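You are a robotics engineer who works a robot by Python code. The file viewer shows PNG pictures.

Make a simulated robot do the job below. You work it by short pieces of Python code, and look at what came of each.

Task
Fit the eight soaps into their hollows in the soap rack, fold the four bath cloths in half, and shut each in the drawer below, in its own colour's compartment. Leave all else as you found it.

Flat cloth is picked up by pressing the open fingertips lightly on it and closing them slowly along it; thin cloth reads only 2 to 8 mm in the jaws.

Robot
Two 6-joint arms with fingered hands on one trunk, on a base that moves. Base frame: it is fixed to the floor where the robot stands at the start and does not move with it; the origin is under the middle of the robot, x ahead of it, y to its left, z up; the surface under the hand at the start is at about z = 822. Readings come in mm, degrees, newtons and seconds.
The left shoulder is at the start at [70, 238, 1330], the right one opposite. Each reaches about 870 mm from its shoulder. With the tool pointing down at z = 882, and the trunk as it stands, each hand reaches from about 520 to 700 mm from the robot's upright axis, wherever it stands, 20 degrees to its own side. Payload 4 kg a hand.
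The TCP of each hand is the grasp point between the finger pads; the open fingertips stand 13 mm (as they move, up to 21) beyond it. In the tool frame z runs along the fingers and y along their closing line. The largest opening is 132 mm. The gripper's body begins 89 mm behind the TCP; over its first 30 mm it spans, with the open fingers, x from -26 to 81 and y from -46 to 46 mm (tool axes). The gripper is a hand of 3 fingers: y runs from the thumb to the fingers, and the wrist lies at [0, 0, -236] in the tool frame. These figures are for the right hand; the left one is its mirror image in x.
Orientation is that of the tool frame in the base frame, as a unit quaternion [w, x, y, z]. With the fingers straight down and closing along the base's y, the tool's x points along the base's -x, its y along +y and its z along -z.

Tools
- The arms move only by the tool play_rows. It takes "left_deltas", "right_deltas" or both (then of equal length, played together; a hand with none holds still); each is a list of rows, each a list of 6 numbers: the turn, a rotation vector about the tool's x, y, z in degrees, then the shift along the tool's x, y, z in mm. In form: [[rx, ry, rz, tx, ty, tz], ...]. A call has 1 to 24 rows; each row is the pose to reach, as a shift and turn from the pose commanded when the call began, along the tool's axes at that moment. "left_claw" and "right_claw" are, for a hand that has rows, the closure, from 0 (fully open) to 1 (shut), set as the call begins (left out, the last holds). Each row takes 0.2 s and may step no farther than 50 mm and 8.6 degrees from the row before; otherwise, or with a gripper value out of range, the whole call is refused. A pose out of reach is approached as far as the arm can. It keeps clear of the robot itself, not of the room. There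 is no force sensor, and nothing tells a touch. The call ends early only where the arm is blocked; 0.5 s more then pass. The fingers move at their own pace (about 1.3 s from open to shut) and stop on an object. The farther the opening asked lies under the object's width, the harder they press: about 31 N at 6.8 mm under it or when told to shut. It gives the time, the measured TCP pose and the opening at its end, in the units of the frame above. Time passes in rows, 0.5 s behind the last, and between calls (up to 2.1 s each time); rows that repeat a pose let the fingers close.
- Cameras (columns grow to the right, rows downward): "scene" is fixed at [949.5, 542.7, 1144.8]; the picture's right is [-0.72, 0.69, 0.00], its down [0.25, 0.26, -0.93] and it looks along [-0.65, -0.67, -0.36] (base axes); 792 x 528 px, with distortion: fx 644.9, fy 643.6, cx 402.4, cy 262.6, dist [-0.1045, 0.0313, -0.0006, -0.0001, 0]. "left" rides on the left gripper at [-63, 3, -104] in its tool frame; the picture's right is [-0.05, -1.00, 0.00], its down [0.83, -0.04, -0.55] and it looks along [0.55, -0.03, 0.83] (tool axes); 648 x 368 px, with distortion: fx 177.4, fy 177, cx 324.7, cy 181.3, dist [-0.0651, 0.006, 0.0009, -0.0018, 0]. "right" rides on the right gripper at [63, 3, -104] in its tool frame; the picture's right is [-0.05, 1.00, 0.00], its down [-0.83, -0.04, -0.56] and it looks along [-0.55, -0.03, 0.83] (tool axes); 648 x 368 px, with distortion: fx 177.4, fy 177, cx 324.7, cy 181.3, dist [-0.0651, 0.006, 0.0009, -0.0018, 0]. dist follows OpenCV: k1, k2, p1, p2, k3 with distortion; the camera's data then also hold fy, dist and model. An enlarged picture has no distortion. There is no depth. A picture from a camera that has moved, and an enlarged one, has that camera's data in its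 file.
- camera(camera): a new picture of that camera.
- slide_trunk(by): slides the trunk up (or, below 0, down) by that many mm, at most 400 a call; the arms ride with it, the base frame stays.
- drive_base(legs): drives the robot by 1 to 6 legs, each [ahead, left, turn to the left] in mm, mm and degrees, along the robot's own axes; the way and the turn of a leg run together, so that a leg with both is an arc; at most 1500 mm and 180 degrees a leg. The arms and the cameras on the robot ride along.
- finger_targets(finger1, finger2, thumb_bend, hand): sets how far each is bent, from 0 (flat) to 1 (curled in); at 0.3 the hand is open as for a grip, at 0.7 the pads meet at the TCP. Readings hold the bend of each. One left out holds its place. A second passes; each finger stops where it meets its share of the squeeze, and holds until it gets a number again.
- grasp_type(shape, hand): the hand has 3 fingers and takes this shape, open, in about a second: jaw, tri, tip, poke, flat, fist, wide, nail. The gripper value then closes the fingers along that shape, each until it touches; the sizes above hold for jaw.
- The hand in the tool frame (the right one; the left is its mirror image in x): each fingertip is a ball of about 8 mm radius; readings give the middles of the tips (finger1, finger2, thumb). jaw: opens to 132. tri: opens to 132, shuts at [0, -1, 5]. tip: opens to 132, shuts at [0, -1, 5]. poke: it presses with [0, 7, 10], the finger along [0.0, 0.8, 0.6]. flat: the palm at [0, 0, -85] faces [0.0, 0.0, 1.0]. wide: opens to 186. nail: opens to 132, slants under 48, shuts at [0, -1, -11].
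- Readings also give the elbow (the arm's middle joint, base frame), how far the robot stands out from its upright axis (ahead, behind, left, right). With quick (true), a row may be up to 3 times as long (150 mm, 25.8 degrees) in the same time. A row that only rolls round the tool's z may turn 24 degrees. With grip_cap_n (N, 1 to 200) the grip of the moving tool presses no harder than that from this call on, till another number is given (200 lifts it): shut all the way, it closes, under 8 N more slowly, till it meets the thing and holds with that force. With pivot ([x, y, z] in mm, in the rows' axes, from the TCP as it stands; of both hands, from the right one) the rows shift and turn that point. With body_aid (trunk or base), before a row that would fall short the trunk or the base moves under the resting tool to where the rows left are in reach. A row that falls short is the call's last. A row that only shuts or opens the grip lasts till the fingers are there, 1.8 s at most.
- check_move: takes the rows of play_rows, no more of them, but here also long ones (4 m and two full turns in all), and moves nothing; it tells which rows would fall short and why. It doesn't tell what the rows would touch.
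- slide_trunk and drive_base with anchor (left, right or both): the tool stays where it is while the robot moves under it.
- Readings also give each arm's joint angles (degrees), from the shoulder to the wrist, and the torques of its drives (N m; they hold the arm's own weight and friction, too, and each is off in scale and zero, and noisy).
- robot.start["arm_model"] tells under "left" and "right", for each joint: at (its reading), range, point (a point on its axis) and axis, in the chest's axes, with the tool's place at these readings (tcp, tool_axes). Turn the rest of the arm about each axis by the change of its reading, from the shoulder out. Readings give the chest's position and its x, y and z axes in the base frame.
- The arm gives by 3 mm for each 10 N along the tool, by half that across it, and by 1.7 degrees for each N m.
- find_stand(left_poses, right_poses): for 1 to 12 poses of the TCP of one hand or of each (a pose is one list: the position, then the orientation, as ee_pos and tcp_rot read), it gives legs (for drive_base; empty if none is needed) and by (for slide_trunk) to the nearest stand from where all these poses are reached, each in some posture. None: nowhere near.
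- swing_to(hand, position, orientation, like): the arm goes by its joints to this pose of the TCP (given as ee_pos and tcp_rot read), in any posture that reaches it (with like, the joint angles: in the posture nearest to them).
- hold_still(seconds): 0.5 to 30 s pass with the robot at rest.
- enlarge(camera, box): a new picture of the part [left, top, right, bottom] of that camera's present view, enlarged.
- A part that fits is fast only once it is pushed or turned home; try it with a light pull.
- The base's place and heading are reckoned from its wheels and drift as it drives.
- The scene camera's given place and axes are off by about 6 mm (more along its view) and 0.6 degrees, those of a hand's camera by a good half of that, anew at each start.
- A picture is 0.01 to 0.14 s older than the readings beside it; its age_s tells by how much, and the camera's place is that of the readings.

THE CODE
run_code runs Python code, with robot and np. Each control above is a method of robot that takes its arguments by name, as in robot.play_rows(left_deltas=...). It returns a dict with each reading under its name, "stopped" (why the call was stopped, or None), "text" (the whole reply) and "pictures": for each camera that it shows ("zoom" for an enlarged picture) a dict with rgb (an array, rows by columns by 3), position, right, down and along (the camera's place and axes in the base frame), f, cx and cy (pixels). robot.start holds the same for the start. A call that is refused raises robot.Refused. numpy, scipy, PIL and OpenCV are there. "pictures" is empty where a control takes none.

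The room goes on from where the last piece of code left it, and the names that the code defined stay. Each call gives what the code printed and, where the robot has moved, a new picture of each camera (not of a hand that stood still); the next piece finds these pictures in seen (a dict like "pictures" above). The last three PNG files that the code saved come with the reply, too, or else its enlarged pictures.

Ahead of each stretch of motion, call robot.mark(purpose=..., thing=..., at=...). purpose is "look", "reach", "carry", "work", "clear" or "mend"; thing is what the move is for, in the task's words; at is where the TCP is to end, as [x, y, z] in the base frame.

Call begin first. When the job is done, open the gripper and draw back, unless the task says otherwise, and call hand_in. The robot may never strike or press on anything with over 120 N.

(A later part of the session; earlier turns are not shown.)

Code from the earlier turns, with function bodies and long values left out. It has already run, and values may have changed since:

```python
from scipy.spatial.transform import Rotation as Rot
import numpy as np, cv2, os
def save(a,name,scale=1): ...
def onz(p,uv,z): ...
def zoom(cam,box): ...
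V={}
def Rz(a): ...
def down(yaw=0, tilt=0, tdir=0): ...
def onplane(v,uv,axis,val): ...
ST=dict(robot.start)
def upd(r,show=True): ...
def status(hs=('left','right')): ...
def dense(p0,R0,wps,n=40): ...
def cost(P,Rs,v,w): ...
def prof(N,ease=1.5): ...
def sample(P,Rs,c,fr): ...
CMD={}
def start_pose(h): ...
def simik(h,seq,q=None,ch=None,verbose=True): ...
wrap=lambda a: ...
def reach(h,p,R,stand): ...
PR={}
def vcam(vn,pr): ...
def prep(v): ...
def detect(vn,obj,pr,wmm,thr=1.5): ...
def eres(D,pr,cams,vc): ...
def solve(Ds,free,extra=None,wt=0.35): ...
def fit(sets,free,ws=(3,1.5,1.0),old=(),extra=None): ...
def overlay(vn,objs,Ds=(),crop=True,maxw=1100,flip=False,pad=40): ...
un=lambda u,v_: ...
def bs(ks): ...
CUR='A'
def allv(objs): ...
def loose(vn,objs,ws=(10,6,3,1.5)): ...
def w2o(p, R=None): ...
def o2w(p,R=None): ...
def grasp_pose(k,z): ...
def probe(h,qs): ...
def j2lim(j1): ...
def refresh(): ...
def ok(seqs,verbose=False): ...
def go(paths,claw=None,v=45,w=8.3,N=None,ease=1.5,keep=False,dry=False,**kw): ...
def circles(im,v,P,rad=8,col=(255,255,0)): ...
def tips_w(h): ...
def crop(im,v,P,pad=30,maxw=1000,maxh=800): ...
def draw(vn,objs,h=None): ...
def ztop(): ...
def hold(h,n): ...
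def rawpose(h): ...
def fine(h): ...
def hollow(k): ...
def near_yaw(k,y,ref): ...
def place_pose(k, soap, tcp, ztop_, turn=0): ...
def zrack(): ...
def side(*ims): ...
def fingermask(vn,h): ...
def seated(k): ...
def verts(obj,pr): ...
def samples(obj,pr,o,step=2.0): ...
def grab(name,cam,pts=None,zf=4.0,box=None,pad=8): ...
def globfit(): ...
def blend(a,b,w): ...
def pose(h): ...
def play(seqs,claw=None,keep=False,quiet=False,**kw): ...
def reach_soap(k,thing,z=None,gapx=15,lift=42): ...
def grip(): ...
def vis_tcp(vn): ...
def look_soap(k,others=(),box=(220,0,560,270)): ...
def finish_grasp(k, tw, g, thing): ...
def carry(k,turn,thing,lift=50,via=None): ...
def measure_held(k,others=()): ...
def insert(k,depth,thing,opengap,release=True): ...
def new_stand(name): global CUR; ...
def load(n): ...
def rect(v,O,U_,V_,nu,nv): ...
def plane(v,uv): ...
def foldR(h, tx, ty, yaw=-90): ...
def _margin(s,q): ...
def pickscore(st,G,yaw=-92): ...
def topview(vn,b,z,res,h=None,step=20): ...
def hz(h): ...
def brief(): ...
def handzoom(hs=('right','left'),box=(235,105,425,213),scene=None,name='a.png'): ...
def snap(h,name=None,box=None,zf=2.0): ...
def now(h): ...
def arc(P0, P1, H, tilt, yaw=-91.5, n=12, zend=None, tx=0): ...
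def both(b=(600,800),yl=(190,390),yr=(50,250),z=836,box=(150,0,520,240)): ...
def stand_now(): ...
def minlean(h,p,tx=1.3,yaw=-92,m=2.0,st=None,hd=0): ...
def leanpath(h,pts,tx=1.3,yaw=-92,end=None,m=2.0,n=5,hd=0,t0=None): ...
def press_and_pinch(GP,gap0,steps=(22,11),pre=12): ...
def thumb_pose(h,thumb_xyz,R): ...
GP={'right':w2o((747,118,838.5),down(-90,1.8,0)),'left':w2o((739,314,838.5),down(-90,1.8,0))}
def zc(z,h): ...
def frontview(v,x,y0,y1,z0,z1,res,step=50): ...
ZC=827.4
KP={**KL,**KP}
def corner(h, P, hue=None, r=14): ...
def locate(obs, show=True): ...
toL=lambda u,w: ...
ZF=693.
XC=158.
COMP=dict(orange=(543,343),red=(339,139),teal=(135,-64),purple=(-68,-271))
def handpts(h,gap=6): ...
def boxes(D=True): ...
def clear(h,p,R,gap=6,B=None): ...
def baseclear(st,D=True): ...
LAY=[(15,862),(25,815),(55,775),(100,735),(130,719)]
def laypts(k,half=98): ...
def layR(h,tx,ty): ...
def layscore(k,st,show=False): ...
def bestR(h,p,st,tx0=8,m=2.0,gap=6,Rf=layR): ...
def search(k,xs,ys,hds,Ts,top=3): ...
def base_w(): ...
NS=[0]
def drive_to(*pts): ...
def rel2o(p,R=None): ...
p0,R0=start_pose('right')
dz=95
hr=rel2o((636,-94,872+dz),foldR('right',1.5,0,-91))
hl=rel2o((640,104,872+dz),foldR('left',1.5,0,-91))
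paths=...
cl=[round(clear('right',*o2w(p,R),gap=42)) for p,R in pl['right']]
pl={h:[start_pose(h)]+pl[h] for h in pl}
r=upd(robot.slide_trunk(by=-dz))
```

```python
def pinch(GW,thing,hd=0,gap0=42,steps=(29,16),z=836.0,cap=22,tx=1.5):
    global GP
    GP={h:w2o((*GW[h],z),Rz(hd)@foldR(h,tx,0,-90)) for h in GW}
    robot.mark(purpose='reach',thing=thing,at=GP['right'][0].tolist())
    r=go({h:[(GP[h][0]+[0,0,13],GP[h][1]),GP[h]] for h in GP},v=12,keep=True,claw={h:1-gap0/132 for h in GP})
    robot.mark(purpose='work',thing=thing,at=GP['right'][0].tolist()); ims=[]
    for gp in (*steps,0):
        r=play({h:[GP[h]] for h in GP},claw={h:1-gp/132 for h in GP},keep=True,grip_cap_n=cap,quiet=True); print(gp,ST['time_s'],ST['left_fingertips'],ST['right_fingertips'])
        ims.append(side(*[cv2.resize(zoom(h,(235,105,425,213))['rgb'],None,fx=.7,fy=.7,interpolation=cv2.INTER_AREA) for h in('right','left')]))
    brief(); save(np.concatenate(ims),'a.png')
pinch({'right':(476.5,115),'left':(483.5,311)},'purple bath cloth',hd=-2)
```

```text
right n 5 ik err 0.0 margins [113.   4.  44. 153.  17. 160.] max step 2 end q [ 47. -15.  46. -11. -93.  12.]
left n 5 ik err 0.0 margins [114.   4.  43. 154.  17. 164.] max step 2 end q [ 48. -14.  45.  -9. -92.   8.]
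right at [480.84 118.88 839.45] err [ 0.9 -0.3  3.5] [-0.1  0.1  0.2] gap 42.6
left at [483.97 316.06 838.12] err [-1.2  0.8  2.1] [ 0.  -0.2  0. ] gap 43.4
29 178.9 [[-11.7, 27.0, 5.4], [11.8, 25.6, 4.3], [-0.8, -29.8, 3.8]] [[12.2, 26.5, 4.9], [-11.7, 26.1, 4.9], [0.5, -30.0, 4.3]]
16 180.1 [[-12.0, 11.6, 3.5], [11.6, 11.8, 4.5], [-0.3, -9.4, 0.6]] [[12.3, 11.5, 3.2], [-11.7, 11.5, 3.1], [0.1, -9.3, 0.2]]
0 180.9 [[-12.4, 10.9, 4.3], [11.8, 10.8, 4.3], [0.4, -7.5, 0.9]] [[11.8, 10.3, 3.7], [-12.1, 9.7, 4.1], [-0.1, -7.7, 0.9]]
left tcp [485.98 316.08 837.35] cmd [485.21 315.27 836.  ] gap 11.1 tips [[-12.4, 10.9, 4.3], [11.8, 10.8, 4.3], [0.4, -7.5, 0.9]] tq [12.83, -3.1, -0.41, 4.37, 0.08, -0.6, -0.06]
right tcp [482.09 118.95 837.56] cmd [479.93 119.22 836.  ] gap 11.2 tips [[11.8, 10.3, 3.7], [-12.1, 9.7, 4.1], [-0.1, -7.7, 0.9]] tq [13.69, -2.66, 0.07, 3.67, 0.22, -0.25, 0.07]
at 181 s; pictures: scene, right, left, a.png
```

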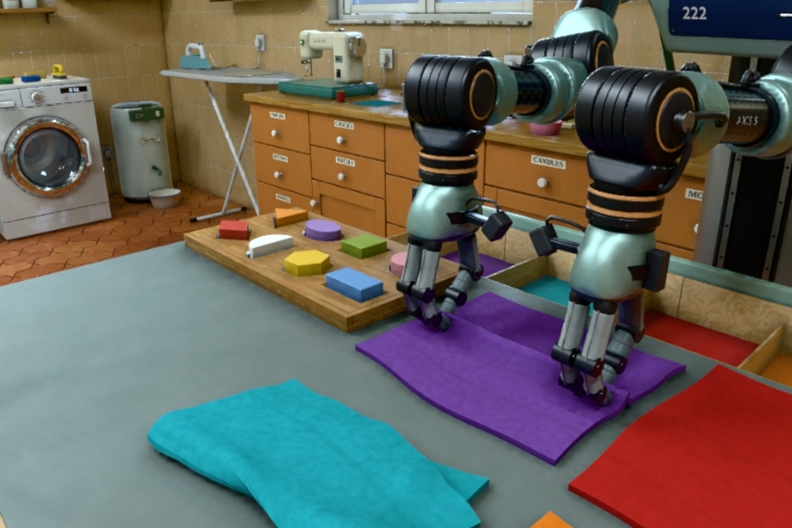

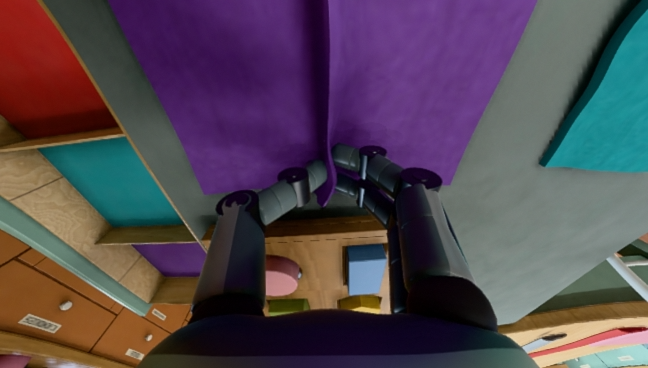

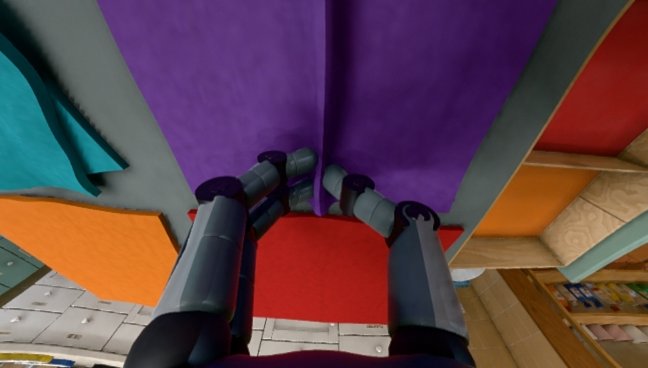

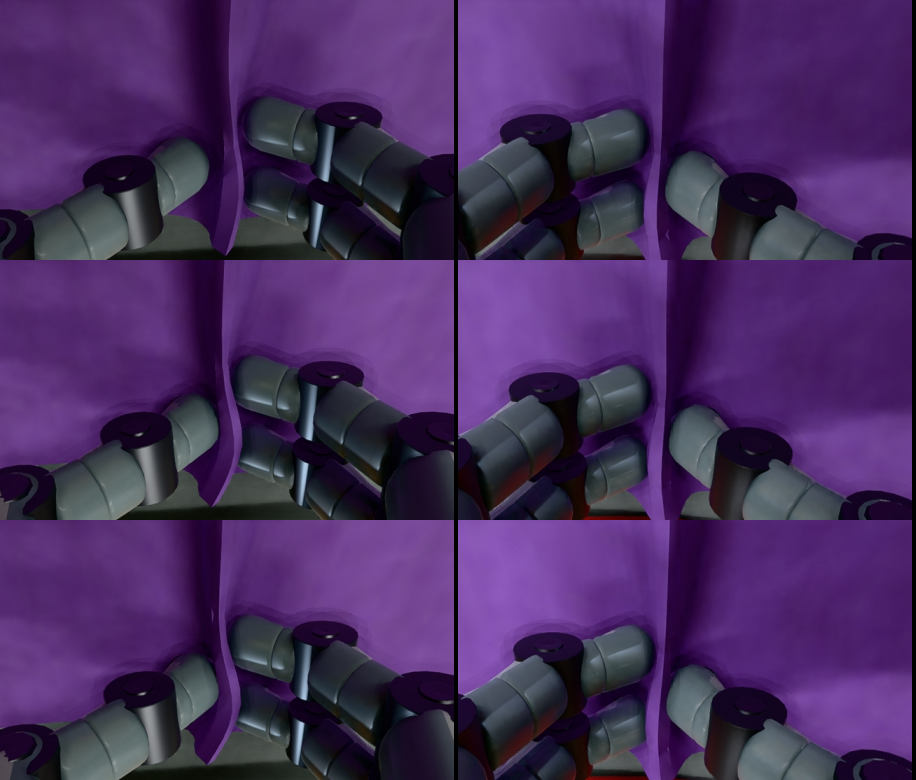

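```python
def o2rel(p): b=ST['robot x, y, heading']; return Rz(-b[2])@(np.array(p)-[b[0],b[1],0])
def lift_cloth(thing,z=980,fw=9,tx=4):
    hd=ST['robot x, y, heading'][2]; f=Rz(hd)@[1.,0,0]; paths={}
    for h in GP:
        p0,R0=GP[h]; R1=Rot.from_rotvec(-np.radians(tx-1.5)*(Rz(hd)@[0,1.,0])).as_matrix()@R0
        paths[h]=[(p0+[0,0,25],R0),(np.r_[(p0+f*fw*1.4)[:2],z],R1)]
    robot.mark(purpose='work',thing=thing,at=paths['right'][-1][0].tolist())
    return go(paths,v=22,ease=2.5)
r=lift_cloth('purple bath cloth',fw=12); brief()
z=zoom('scene',(370,110,720,370)); save(z['rgb'],'a.png')
```

```text
right n 10 ik err 0.0 margins [114.   4.  44. 153.   6. 160.] max step 2 end q [  55.  -17.   57.  -11. -109.   11.]
left n 10 ik err 0.0 margins [114.   4.  43. 154.   6. 164.] max step 3 end q [  56.  -15.   56.   -9. -109.    7.]
right at [498.58 118.01 979.66] err [ 1.8 -1.2 -0.3] [-0.   0.3  0.1] gap 7.7
left at [501.76 316.6  978.73] err [-0.3  1.3 -1.3] [-0.1  0.4 -0.2] gap 10.2
left tcp [501.76 316.6  978.73] cmd [501.89 315.95 979.37] gap 10.2 tips [[-11.9, 9.8, 4.3], [12.0, 10.3, 4.3], [0.4, -7.5, 0.9]] tq [18.46, -1.11, -0.4, 6.44, -0.43, 0.0, -0.04]
right tcp [498.58 118.01 979.66] cmd [497.65 118.63 979.83] gap 7.7 tips [[11.6, 8.9, 4.5], [-12.1, 8.1, 3.6], [-0.4, -7.7, 1.4]] tq [17.89, -1.41, -0.11, 4.94, -0.25, 0.02, 0.03]
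at 184 s; pictures: scene, right, left, a.png
```

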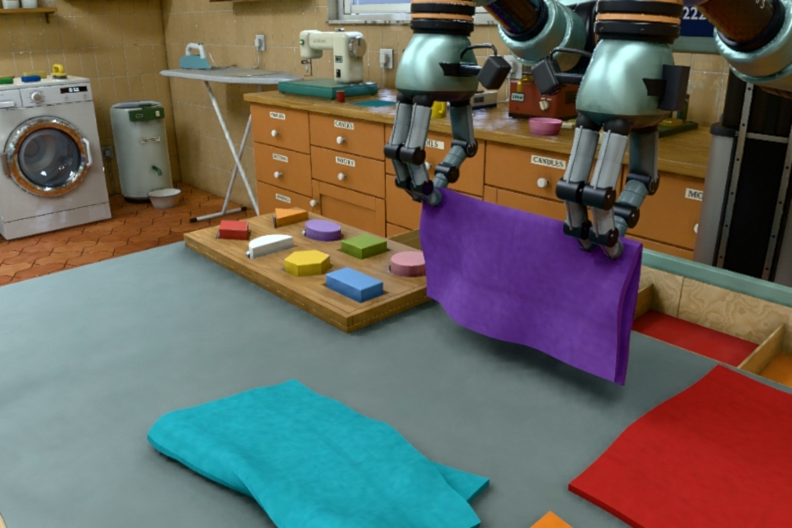

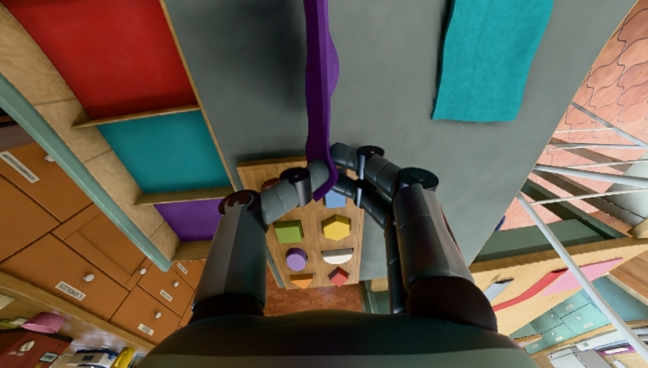

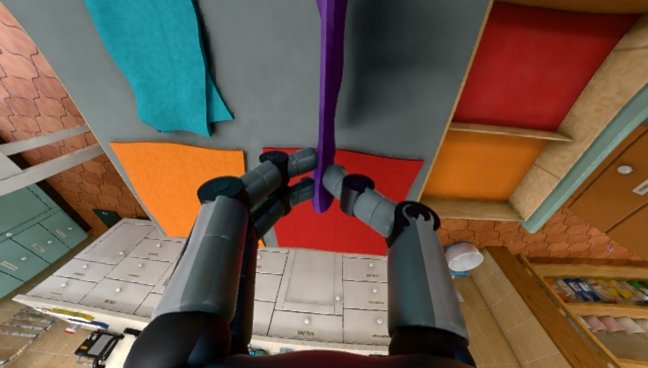

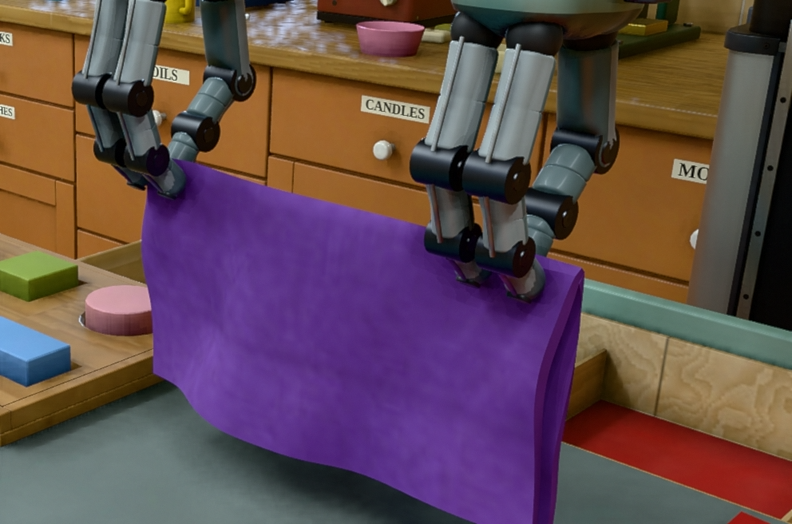

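```python
s=now('scene'); print('bottom edge',onplane(s,[(620,384),(540,352),(470,332),(428,294)],0,500).round(0))
def arcpts(a,b,n=10):
    a=np.array(a,float); b=np.array(b,float); t=np.radians(wrap(b[2]-a[2])); d=(Rz(-a[2])@np.r_[b[:2]-a[:2],0])[:2]
    Mf=lambda t:np.eye(2) if abs(t)<1e-6 else np.array([[np.sin(t),-(1-np.cos(t))],[1-np.cos(t),np.sin(t)]])/t
    v=np.linalg.solve(Mf(t),d)
    return [np.r_[a[:2]+Rz(a[2])[:2,:2]@Mf(t*s)@v*s,a[2]+np.degrees(t)*s] for s in np.linspace(0,1,n+1)[1:]]
def routecheck(pts,D=True):
    cur=base_w(); m=np.array([1e9,1e9])
    for q in pts:
        c=np.array([baseclear(p,D) for p in arcpts(cur,q)]); print(q,'least room: base %.0f column %.0f'%tuple(c.min(0))); m=np.minimum(m,c.min(0)); cur=q
    return m
ROUTE=[(-160,40,10),(-120,-400,48),(152,-745,90)]
routecheck(ROUTE)
for y in(-725,-745,-765):
    st=(152,y,90,-65); print(y,baseclear(st))
    for h,sg in(('left',-1),('right',1)):
        print('  ',h,[bestR(h,np.array([XC+sg*98,-271+u,z]),st,gap=(26 if z<725 else 6),Rf=lambda h,tx,ty:Rz(90)@foldR(h,tx,ty,-90))[1:] for u,z in LAY])
```

```text
bottom edge [[500. 339. 857.]
 [500. 259. 856.]
 [500. 175. 846.]
 [500. 116. 869.]]
(-160, 40, 10) least room: base 121 column 141
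(-120, -400, 48) least room: base 69 column 111
(152, -745, 90) least room: base 135 column 205
-725 (np.float64(140.356688476182), np.float64(435.22982434571276))
   left [(8, 30), (0, 27), (-16, 15), (-12, 0), (-4, 0)]
   right [(4, 24), (0, 21), (-16, 9), (-8, 0), (0, 0)]
-745 (np.float64(160.31219541881399), np.float64(454.91207941755073))
   left [(8, 30), (-12, 21), (-16, 9), (-8, 0), (0, 0)]
   right [(8, 24), (-4, 18), (-12, 6), (-4, 0), (4, 0)]
-765 (np.float64(180.27756377319946), np.float64(474.6209013518052))
   left [(0, 27), (-16, 15), (-16, 0), (-4, 0), (4, 3)]
   right [(4, 21), (-12, 12), (-12, 0), (4, 3), (8, 0)]
at 185 s; pictures: none, as the robot has not moved
```

```python
ROUTE=[(-160,90,11),(-108,-450,58),(152,-757,90)]
routecheck(ROUTE); cur=base_w()
for q in ROUTE:
    print([ (p[:2]+Rz(p[2])[:2,:2]@[652,-122]).round(0).tolist() for p in arcpts(cur,q,4)]); cur=q
robot.mark(purpose='carry',thing='purple bath cloth',at=[256,-105,980])
r=drive_to(ROUTE[0])
```

```text
(-160, 90, 11) least room: base 118 column 140
(-108, -450, 58) least room: base 51 column 97
(152, -757, 90) least room: base 134 column 236
[[497.0, 86.0], [499.0, 89.0], [501.0, 92.0], [503.0, 95.0]]
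[[459.0, 93.0], [416.0, 83.0], [376.0, 65.0], [341.0, 38.0]]
[[317.0, 6.0], [297.0, -29.0], [283.0, -66.0], [274.0, -105.0]]
legs [[-14.5, -119.0, 11.4]]
base now [-164.34   93.99   10.5 ] aim [-160.   90.   11.]
at 186 s; pictures: scene, right, left
```

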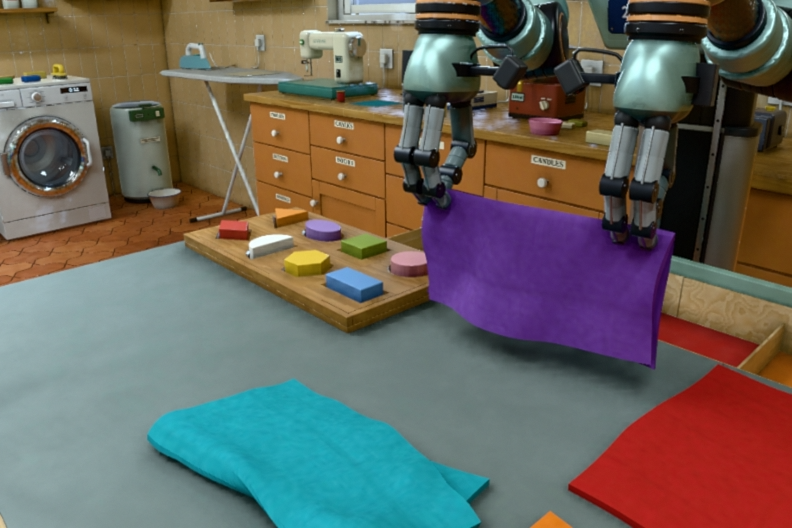

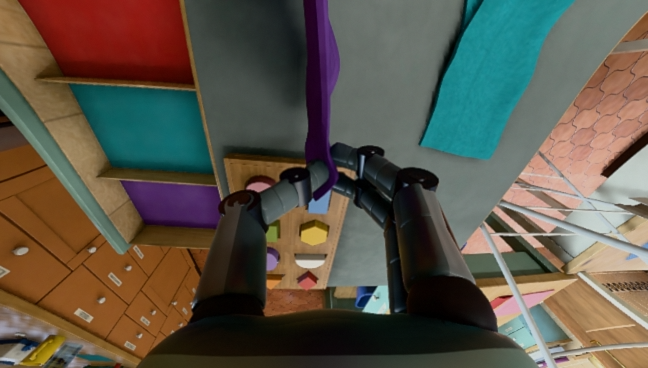

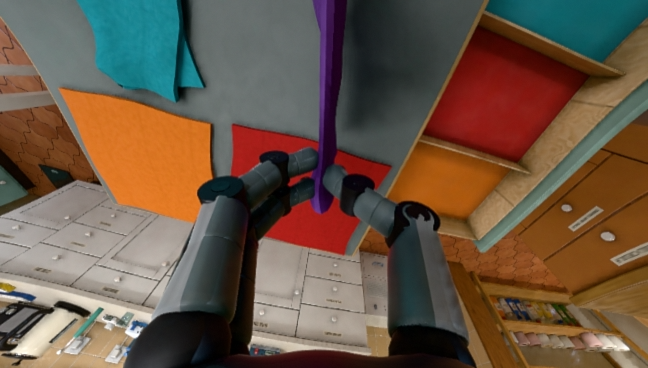

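```python
q=(-160,-150,31); routecheck([q]); print(baseclear((-205,-150,31)))
r=drive_to(q)
```

```text
(-160, -150, 31) least room: base 80 column 119
(np.float64(38.58214426661954), np.float64(85.90900879154538))
legs [[-82.8, -230.9, 20.5]]
base now [-155.91 -153.89   30.8 ] aim [-160. -150.   31.]
at 190 s; pictures: scene, right, left
```

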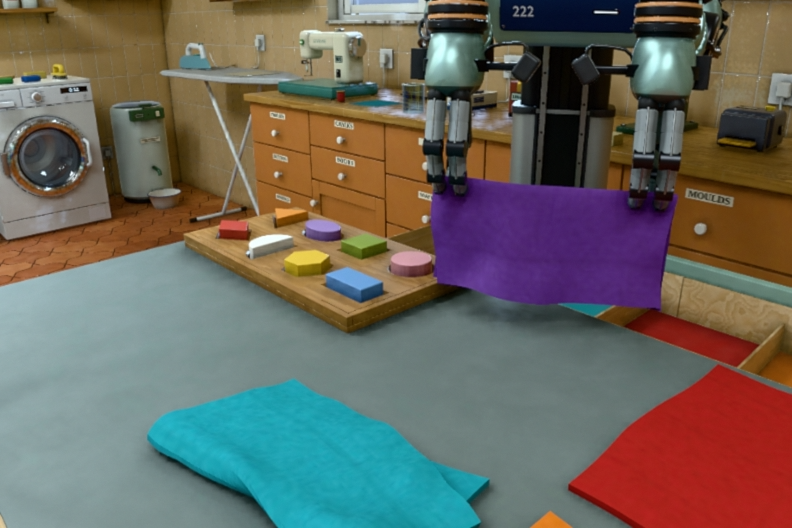

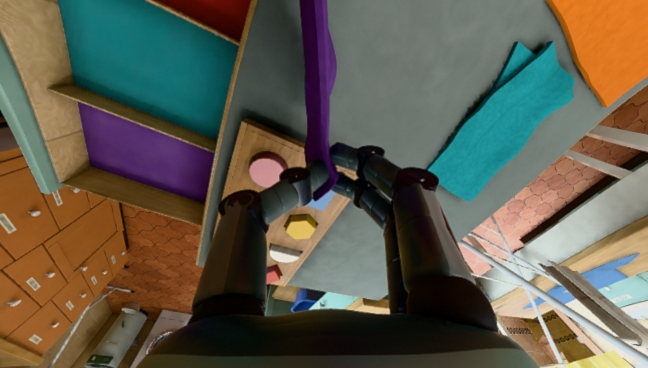

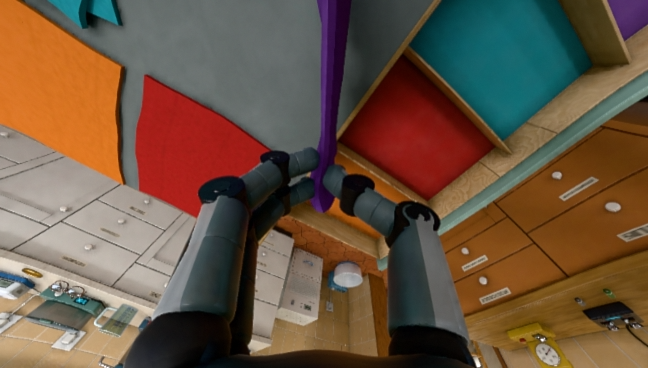

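```python
ROUTE=[(-90,-480,61),(152,-757,90)]; assert routecheck(ROUTE).min()>40
r=drive_to(*ROUTE); status()
```

```text
(-90, -480, 61) least room: base 82 column 115
(152, -757, 90) least room: base 132 column 259
legs [[-190.5, -277.5, 30.2], [-209.8, -306.9, 29.0]]
base now [ 143.47 -762.14   89.4 ] aim [ 152. -757.   90.]
left [  51.85 -101.83  978.25] yaw -2.0 z [-0.    0.07 -1.  ] gap 9.7 q [  55.4  -15.1   58.3  -10.1 -110.3    6.6]
right [ 248.68 -108.71  979.3 ] yaw -1.7 z [ 0.    0.07 -1.  ] gap 7.0 q [  54.8  -16.7   59.1  -11.2 -110.5   10.5]
t 194.4 base [154.6, -760.8, 89.9] chest z 1265.0
at 195 s; pictures: scene, right, left
```

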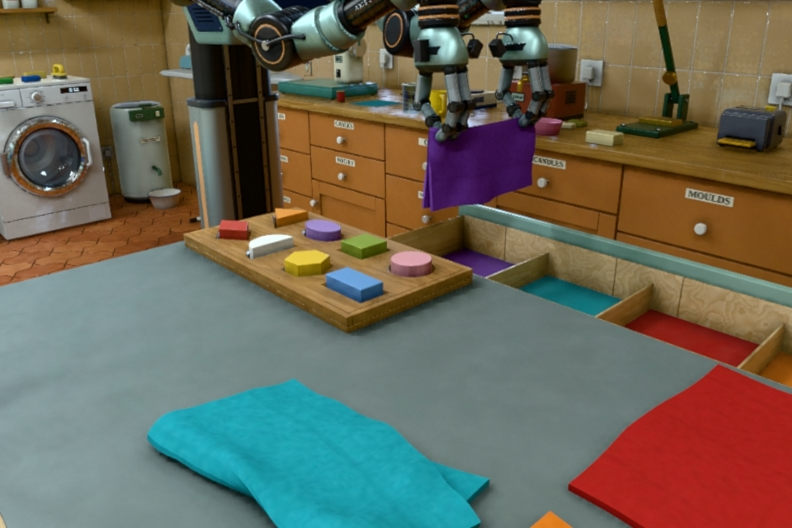

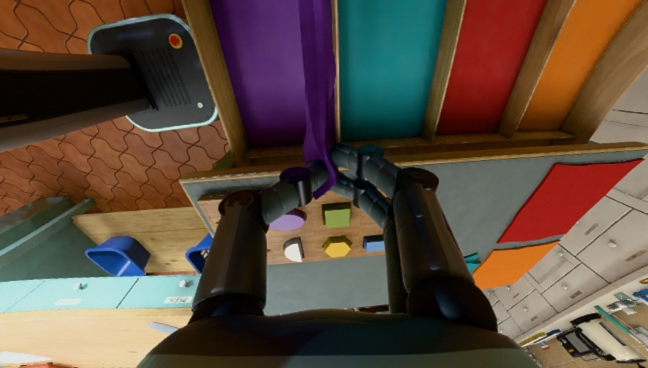

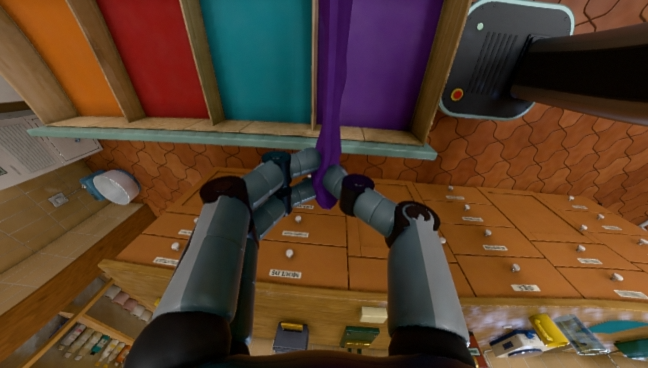

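```python
nr=snap('right',box=(150,0,648,290),zf=2.5); nl=snap('left',box=(0,0,470,190),zf=2.5)
V[nr]['mask']=fingermask(nr,'right')
ro=[('rack','')]+[('top',k,'in_'+k) for k in('blue','green','yellow','white','purple')]
w=now('right'); print(onz(w,[(498,243),(551,162),(645,160)],ZC),KP['C_r_fr'],KP['C_r_nr'])
print(onz(w,[(199,201)],zrack()),verts(('rack',''),PR)[:4])
locate([('right',(498,243),KP['C_r_fr']),('right',(551,162),KP['C_r_nr']),('right',(199,201),verts(('rack',''),PR)[2])])
fit({nr:ro},['st_'+CUR],ws=(4,2,1)); print(PR['st_'+CUR])
b=(-60,400,-300,160)
save(side(topview(nr,b,ZF,.8,None,50),topview(nl,b,ZF,.8,None,50)),'a.png')
save(side(topview(nr,b,764,.8,None,50),topview(nl,b,764,.8,None,50)),'b.png')
```

```text
[[616.74 345.61 827.4 ]
 [362.6  341.24 827.4 ]
 [384.2  610.74 827.4 ]] [604.34 359.6  827.4 ] [352.48 368.71 827.4 ]
[[ 356.22 -335.97  841.56]] [[ 561.29   56.04  841.56]
 [ 356.97   58.33  841.56]
 [ 352.55 -334.68  841.56]
 [ 556.87 -336.98  841.56]]
drift [-11.82  10.11   0.02] res [  1.6   1.7  -0.6 -14.1  -0.9  12.1]
r41 n 384 median |e| mm 0.37 in0.5 0.62
[-8.86  2.38  0.47]
at 196 s; pictures: a.png, b.png
```

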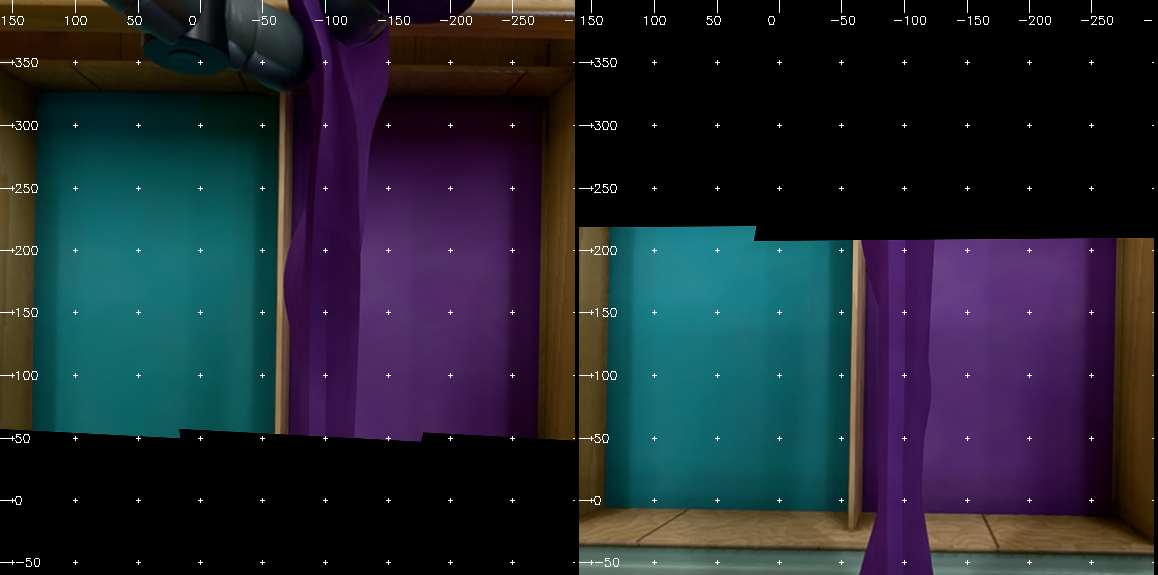

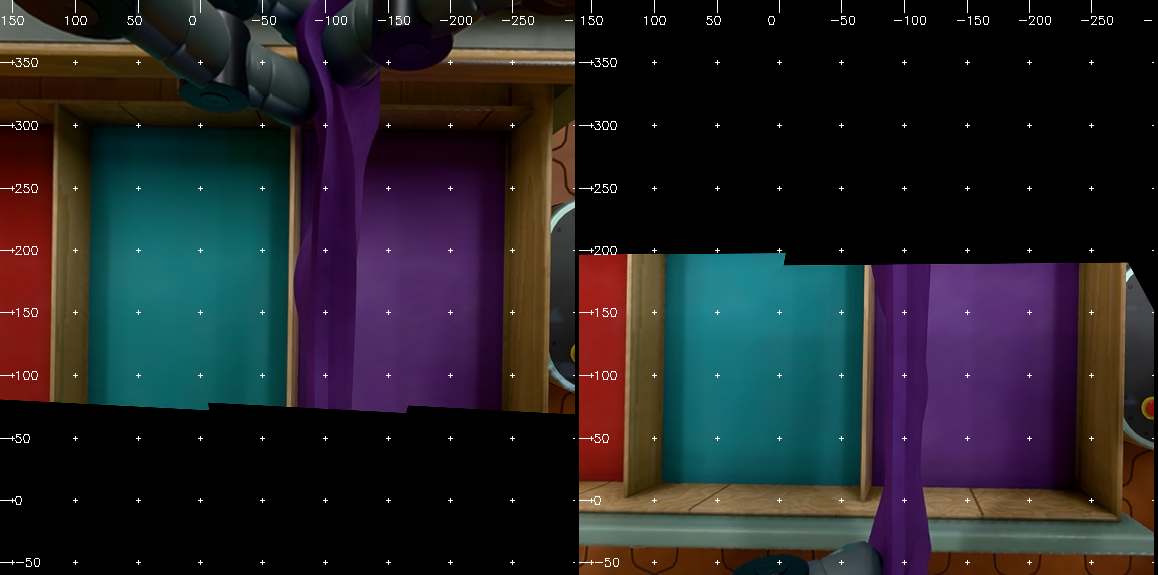

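```python
LAY=[(22,900),(18,858),(25,815),(55,775),(100,736),(131,720)]
def layplan(k,sgn,txs=(4,3,0,-2,2,7),xc=XC,show=True,n=3):
    # sgn: +1 lays toward +y (robot at the right end), -1 toward -y
    hd=90*sgn-0.65; y0=COMP[k][1] if sgn>0 else COMP[k][0]; st=stand_now(); paths={}
    cur={h:o2w(*start_pose(h)) for h in('left','right')}; half=np.linalg.norm(cur['left'][0]-cur['right'][0])/2
    for h in cur:
        sx=(1 if h=='right' else -1)*sgn
        K=[np.r_[cur[h][0],txs[0]]]+[np.r_[np.array([xc,y0+sgn*u,z])+Rz(-0.65)@[sx*half,0,0],t] for (u,z),t in zip(LAY,txs)]
        K.insert(1,np.r_[K[0][:2]*.45+K[1][:2]*.55,K[0][2]*.62+K[1][2]*.38,txs[0]])
        P=[K[0]]
        for q in K[1:]: a=P[-1]; P+=[a+(q-a)*s for s in np.linspace(0,1,n+1)[1:]]
        T=[]
        for q in P:
            for t in np.arange(0,45,1.):
                p,R=w2o(q[:3],Rz(hd)@foldR(h,q[3],t,-90))
                if reach(h,p,R,st)[1]>1.8: break
            else: t=np.nan
            T.append(t)
        T=np.array(T); T[0]=0; P=np.array(P); d=np.r_[0,np.cumsum(np.linalg.norm(np.diff(P[:,:3],axis=0),axis=1))]
        Ts=np.array([np.max(T-0.3*np.abs(d-d[i])) for i in range(len(P))])
        W=[(q[:3],Rz(hd)@foldR(h,q[3],t,-90)) for q,t in zip(P[1:],Ts[1:])]
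        if show: print(h,'lean',T.round(0).tolist(),'\n   room',[round(clear(h,p,R)) for p,R in W])
        paths[h]=[w2o(p,R) for p,R in W]
    return paths
print(base_w()); paths=layplan('purple',+1)
```

```text
[ 145.74 -758.42   90.37]
left lean [0.0, 3.0, 24.0, 29.0, 30.0, 29.0, 29.0, 29.0, 29.0, 29.0, 28.0, 28.0, 27.0, 25.0, 23.0, 21.0, 19.0, 16.0, 11.0, 10.0, 8.0, 6.0] 
   room [163, 154, 145, 131, 117, 104, 93, 82, 71, 62, 53, 40, 32, 28, 26, 28, 27, 28, 23, 18, 13]
right lean [0.0, 16.0, 26.0, 30.0, 30.0, 29.0, 28.0, 25.0, 20.0, 19.0, 18.0, 17.0, 16.0, 14.0, 12.0, 10.0, 8.0, 5.0, 0.0, 0.0, 0.0, 0.0] 
   room [154, 143, 132, 117, 102, 87, 78, 70, 62, 56, 51, 39, 31, 27, 24, 27, 24, 20, 15, 11, 6]
at 196 s; pictures: none, as the robot has not moved
```

```python
s=now('scene')
for uv,x in[((440,373),750),((459,364),726),((441,322),750),((461,312),726),((424,362),750)]:
    P=onplane(s,[uv],0,x)[0]; print(uv,(P-[738,317.2,873.8]).round(0))
```

```text
(440, 373) [ 12.  47. 110.]
(459, 364) [-12.  38. 102.]
(441, 322) [ 12.  47. 137.]
(461, 312) [-12.  38. 131.]
(424, 362) [ 12.  36. 112.]
at 196 s; pictures: none, as the robot has not moved
```

```python
_hp=handpts
def handpts(h,gap=6):
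    P=_hp(h,gap); P[-3,0]*=40/58; P[-3,3]=22; return P
def layplan(k,sgn,txs=(4,3,0,-2,2,7),xc=XC,show=True,n=3,lay=None,mid=(.3,.72)):
    hd=90*sgn-0.65; y0=COMP[k][1] if sgn>0 else COMP[k][0]; st=stand_now(); paths={}
    cur={h:o2w(*start_pose(h)) for h in('left','right')}; half=np.linalg.norm(cur['left'][0]-cur['right'][0])/2
    for h in cur:
        sx=(1 if h=='right' else -1)*sgn
        K=[np.r_[cur[h][0],txs[0]]]+[np.r_[np.array([xc,y0+sgn*u,z])+Rz(-0.65)@[sx*half,0,0],t] for (u,z),t in zip(lay or LAY,txs)]
        K.insert(1,np.r_[K[0][:2]*(1-mid[0])+K[1][:2]*mid[0],K[0][2]*(1-mid[1])+K[1][2]*mid[1],txs[0]])
        P=[K[0]]
        for q in K[1:]: a=P[-1]; P+=[a+(q-a)*s for s in np.linspace(0,1,n+1)[1:]]
        T=[]
        for q in P:
            for t in np.arange(0,45,1.):
                p,R=w2o(q[:3],Rz(hd)@foldR(h,q[3],t,-90))
                if reach(h,p,R,st)[1]>1.8: break
            else: t=np.nan
            T.append(t)
        T=np.array(T); T[0]=0; P=np.array(P); d=np.r_[0,np.cumsum(np.linalg.norm(np.diff(P[:,:3],axis=0),axis=1))]
        Ts=np.array([np.max(T-0.35*np.abs(d-d[i])) for i in range(len(P))])
        W=[(q[:3],Rz(hd)@foldR(h,q[3],t,-90)) for q,t in zip(P[1:],Ts[1:])]
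        if show: print(h,'lean',Ts.round(0).tolist(),'\n   room',[round(clear(h,p,R)) for p,R in W])
        paths[h]=[w2o(p,R) for p,R in W]
    return paths
def sync_plan(paths,v,w,ease=2):
    # both hands on one clock, waypoint for waypoint
    D={h:dense(*start_pose(h),wps,n=6) for h,wps in paths.items()}
    c=np.r_[0,np.cumsum(np.max([np.diff(cost(*D[h],v,w)) for h in D],axis=0))]
    n=1
    while prof(n,ease)[1]<c[-1]: n+=1
    pl={h:sample(*D[h],c,prof(n,ease)[0]) for h in D}
    for h in pl: simik(h,pl[h])
    if not ok(pl): raise RuntimeError('path not in reach')
    return pl
paths=layplan('purple',+1); pl=sync_plan(paths,21,6)
robot.mark(purpose='carry',thing='purple bath cloth',at=paths['right'][-1][0].tolist())
r=play(pl); assert not r['stopped']; brief()
```

```text
left lean [0.0, 0.0, 4.0, 9.0, 17.0, 24.0, 29.0, 29.0, 29.0, 29.0, 28.0, 28.0, 27.0, 25.0, 23.0, 21.0, 19.0, 16.0, 11.0, 10.0, 8.0, 6.0] 
   room [157, 138, 120, 114, 109, 104, 93, 82, 71, 62, 53, 40, 32, 28, 26, 28, 27, 28, 23, 18, 13]
right lean [0.0, 0.0, 1.0, 4.0, 16.0, 25.0, 28.0, 25.0, 20.0, 19.0, 18.0, 17.0, 16.0, 14.0, 12.0, 10.0, 8.0, 5.0, 0.0, 0.0, 0.0, 0.0] 
   room [149, 132, 115, 106, 96, 87, 78, 70, 62, 56, 51, 39, 31, 27, 24, 27, 29, 30, 24, 18, 13]
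left n 22 ik err 0.0 margins [ 83.   2.  37. 140.   2. 159.] max step 7 end q [ 39. -13.  39.  -5. -71.   8.]
right n 22 ik err 0.0 margins [ 83.   2.  40. 138.   2. 157.] max step 10 end q [ 38. -13.  42. -11. -74.  11.]
left at [  75.62 -140.25  721.76] err [2.2 0.3 1.8] [ 0.2 -0.2 -0.1] gap 7.5
right at [ 270.23 -143.29  719.72] err [-0.1  1.1 -0.3] [ 0.2  0.2 -0.1] gap 6.3
left tcp [  75.62 -140.25  721.76] cmd [  74.53 -140.42  720.88] gap 7.5 tips [[-11.8, 9.5, 3.9], [12.9, 8.8, 4.7], [0.3, -8.4, 2.0]] tq [14.62, -3.73, -0.5, 6.12, 0.0, 0.13, -0.11]
right tcp [ 270.23 -143.29  719.72] cmd [ 270.29 -143.85  719.86] gap 6.3 tips [[11.6, 8.9, 4.5], [-11.5, 7.0, 4.0], [-0.4, -7.7, 1.4]] tq [15.98, -3.37, -0.1, 4.56, 0.11, 0.22, 0.01]
at 202 s; pictures: scene, right, left
```

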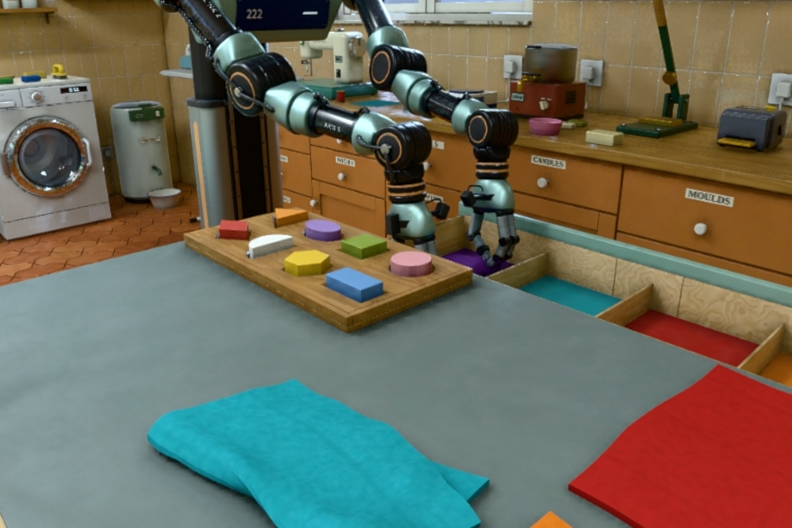

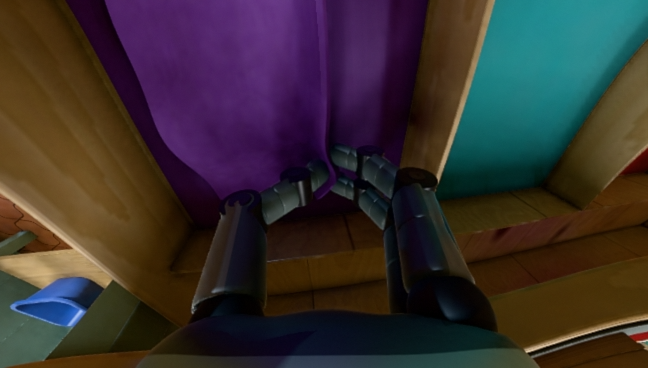

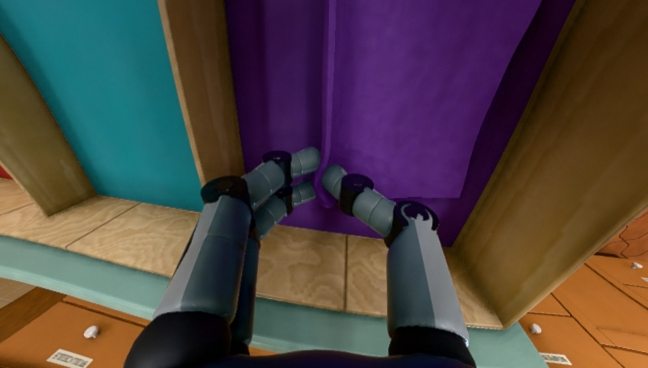

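```python
import inspect
brief()
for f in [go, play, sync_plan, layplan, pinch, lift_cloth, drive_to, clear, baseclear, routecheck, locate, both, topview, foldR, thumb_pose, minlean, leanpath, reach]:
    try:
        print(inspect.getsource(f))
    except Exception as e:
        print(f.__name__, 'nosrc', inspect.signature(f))
```

```text
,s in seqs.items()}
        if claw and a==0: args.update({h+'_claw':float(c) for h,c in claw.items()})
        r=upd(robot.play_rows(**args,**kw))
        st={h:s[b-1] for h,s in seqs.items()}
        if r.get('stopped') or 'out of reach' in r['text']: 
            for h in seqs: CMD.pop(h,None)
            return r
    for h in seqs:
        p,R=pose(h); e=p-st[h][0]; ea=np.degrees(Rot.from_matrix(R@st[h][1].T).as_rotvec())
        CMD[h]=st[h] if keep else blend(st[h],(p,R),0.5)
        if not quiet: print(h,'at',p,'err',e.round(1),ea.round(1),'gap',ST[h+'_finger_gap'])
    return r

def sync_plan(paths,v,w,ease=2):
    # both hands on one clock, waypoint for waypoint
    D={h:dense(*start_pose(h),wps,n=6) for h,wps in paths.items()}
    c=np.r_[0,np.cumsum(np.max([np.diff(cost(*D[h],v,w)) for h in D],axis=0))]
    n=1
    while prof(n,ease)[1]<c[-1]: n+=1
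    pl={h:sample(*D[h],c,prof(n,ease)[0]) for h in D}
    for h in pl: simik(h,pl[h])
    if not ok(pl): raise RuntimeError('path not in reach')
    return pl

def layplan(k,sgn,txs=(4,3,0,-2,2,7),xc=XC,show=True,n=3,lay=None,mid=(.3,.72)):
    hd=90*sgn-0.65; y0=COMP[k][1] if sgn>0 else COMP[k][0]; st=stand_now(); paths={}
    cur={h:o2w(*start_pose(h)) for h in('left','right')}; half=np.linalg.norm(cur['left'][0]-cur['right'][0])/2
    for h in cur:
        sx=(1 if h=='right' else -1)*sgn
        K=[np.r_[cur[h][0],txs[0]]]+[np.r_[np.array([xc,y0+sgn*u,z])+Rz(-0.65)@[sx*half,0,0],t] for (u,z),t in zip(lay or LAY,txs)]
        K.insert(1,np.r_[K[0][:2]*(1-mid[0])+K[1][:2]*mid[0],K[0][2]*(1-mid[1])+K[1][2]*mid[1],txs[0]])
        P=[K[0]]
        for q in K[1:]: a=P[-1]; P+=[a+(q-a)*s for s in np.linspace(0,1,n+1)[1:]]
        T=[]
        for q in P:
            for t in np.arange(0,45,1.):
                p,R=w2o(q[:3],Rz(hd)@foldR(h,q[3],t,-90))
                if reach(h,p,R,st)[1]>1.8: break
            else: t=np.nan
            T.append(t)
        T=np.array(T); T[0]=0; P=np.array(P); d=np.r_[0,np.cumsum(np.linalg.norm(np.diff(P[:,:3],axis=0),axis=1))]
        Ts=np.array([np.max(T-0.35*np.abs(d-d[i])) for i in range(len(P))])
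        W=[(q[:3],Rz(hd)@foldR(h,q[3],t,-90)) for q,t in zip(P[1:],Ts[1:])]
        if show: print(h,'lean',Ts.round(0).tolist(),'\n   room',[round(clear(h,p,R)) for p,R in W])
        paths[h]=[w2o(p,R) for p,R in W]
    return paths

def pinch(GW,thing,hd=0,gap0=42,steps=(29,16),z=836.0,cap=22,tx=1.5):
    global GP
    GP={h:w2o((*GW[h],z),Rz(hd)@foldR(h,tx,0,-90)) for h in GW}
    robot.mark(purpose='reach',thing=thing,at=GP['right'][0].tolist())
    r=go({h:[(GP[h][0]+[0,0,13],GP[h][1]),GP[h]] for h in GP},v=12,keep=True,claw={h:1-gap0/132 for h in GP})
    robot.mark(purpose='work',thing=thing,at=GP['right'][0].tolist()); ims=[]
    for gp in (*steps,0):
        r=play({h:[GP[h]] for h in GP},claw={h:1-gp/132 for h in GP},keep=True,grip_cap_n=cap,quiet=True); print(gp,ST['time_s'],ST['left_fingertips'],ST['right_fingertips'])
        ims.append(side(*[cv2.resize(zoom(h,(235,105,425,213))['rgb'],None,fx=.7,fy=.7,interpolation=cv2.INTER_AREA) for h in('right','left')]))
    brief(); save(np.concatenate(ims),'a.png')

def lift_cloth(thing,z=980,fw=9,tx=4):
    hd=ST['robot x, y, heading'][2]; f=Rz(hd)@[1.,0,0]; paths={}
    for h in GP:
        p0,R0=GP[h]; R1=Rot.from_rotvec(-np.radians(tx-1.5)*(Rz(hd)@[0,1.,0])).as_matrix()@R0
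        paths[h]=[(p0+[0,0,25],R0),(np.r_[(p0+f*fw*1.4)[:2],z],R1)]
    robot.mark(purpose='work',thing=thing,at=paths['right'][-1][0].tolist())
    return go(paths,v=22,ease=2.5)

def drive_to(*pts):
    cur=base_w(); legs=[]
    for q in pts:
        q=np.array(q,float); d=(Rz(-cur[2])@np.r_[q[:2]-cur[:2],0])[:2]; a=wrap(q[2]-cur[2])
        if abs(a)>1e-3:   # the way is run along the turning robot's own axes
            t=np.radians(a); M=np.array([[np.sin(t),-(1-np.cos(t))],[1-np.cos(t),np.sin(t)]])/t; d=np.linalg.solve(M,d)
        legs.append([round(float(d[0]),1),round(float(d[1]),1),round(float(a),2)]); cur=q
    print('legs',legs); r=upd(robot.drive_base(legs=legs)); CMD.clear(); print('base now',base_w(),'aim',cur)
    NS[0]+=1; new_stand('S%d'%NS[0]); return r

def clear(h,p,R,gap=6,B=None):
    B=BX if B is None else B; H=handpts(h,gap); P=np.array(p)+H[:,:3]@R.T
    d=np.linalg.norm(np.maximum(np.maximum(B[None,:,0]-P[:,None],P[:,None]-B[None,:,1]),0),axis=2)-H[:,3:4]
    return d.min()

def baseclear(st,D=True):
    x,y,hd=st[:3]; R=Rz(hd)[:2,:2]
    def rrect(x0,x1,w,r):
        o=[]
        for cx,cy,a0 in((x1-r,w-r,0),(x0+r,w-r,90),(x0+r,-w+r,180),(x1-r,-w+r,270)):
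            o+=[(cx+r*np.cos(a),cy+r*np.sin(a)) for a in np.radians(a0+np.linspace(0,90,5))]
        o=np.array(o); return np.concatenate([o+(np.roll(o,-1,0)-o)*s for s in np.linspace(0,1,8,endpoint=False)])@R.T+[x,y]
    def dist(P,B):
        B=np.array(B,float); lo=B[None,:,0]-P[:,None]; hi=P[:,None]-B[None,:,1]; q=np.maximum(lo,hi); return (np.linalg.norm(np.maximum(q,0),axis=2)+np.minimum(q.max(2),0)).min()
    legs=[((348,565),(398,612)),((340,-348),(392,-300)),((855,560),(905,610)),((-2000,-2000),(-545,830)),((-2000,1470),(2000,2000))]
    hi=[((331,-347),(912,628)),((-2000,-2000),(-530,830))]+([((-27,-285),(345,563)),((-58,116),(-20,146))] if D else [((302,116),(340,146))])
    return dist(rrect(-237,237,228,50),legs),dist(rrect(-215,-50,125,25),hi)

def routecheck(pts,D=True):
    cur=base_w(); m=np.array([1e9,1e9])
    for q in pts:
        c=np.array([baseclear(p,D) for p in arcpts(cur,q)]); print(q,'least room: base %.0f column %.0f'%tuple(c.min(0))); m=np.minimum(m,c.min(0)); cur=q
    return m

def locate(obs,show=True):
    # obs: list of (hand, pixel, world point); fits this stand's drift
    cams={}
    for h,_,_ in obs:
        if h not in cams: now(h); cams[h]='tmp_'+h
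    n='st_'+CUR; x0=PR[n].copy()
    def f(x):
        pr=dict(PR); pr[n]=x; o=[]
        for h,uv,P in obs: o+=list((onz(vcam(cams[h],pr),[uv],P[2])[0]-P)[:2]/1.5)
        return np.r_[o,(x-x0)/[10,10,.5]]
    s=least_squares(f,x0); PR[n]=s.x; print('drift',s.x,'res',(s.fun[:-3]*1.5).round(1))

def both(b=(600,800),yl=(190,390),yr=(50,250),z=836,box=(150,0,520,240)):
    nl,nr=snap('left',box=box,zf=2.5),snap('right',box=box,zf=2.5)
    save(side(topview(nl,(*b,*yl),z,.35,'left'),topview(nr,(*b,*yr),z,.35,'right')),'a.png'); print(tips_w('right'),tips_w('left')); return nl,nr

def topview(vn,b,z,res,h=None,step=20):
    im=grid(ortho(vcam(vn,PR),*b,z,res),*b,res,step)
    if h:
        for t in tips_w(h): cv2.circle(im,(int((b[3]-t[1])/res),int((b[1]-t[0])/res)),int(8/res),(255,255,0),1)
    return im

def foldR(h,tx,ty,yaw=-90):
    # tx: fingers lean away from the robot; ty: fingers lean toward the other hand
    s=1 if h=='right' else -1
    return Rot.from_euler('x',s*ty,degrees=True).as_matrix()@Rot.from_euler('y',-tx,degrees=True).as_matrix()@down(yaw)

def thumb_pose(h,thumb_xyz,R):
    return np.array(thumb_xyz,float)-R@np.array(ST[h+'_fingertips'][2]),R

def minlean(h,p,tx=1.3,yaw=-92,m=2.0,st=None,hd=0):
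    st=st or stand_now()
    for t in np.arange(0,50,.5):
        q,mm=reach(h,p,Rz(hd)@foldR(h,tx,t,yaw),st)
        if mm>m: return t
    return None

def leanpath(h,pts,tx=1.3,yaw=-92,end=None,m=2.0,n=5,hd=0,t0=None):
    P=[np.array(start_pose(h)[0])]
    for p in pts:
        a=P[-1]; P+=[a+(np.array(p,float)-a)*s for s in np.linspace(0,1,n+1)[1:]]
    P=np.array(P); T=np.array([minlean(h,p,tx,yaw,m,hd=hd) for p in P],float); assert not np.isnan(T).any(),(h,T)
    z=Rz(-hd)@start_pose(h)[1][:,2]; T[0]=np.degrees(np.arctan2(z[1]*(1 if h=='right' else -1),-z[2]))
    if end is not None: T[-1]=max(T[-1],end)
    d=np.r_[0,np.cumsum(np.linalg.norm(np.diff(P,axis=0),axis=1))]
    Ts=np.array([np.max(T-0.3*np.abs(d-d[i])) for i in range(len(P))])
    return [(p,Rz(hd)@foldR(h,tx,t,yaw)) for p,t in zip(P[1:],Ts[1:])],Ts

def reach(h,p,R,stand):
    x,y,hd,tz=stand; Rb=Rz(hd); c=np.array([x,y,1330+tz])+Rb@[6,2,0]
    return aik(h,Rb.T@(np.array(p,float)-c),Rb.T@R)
at 202 s; pictures: none, as the robot has not moved
```

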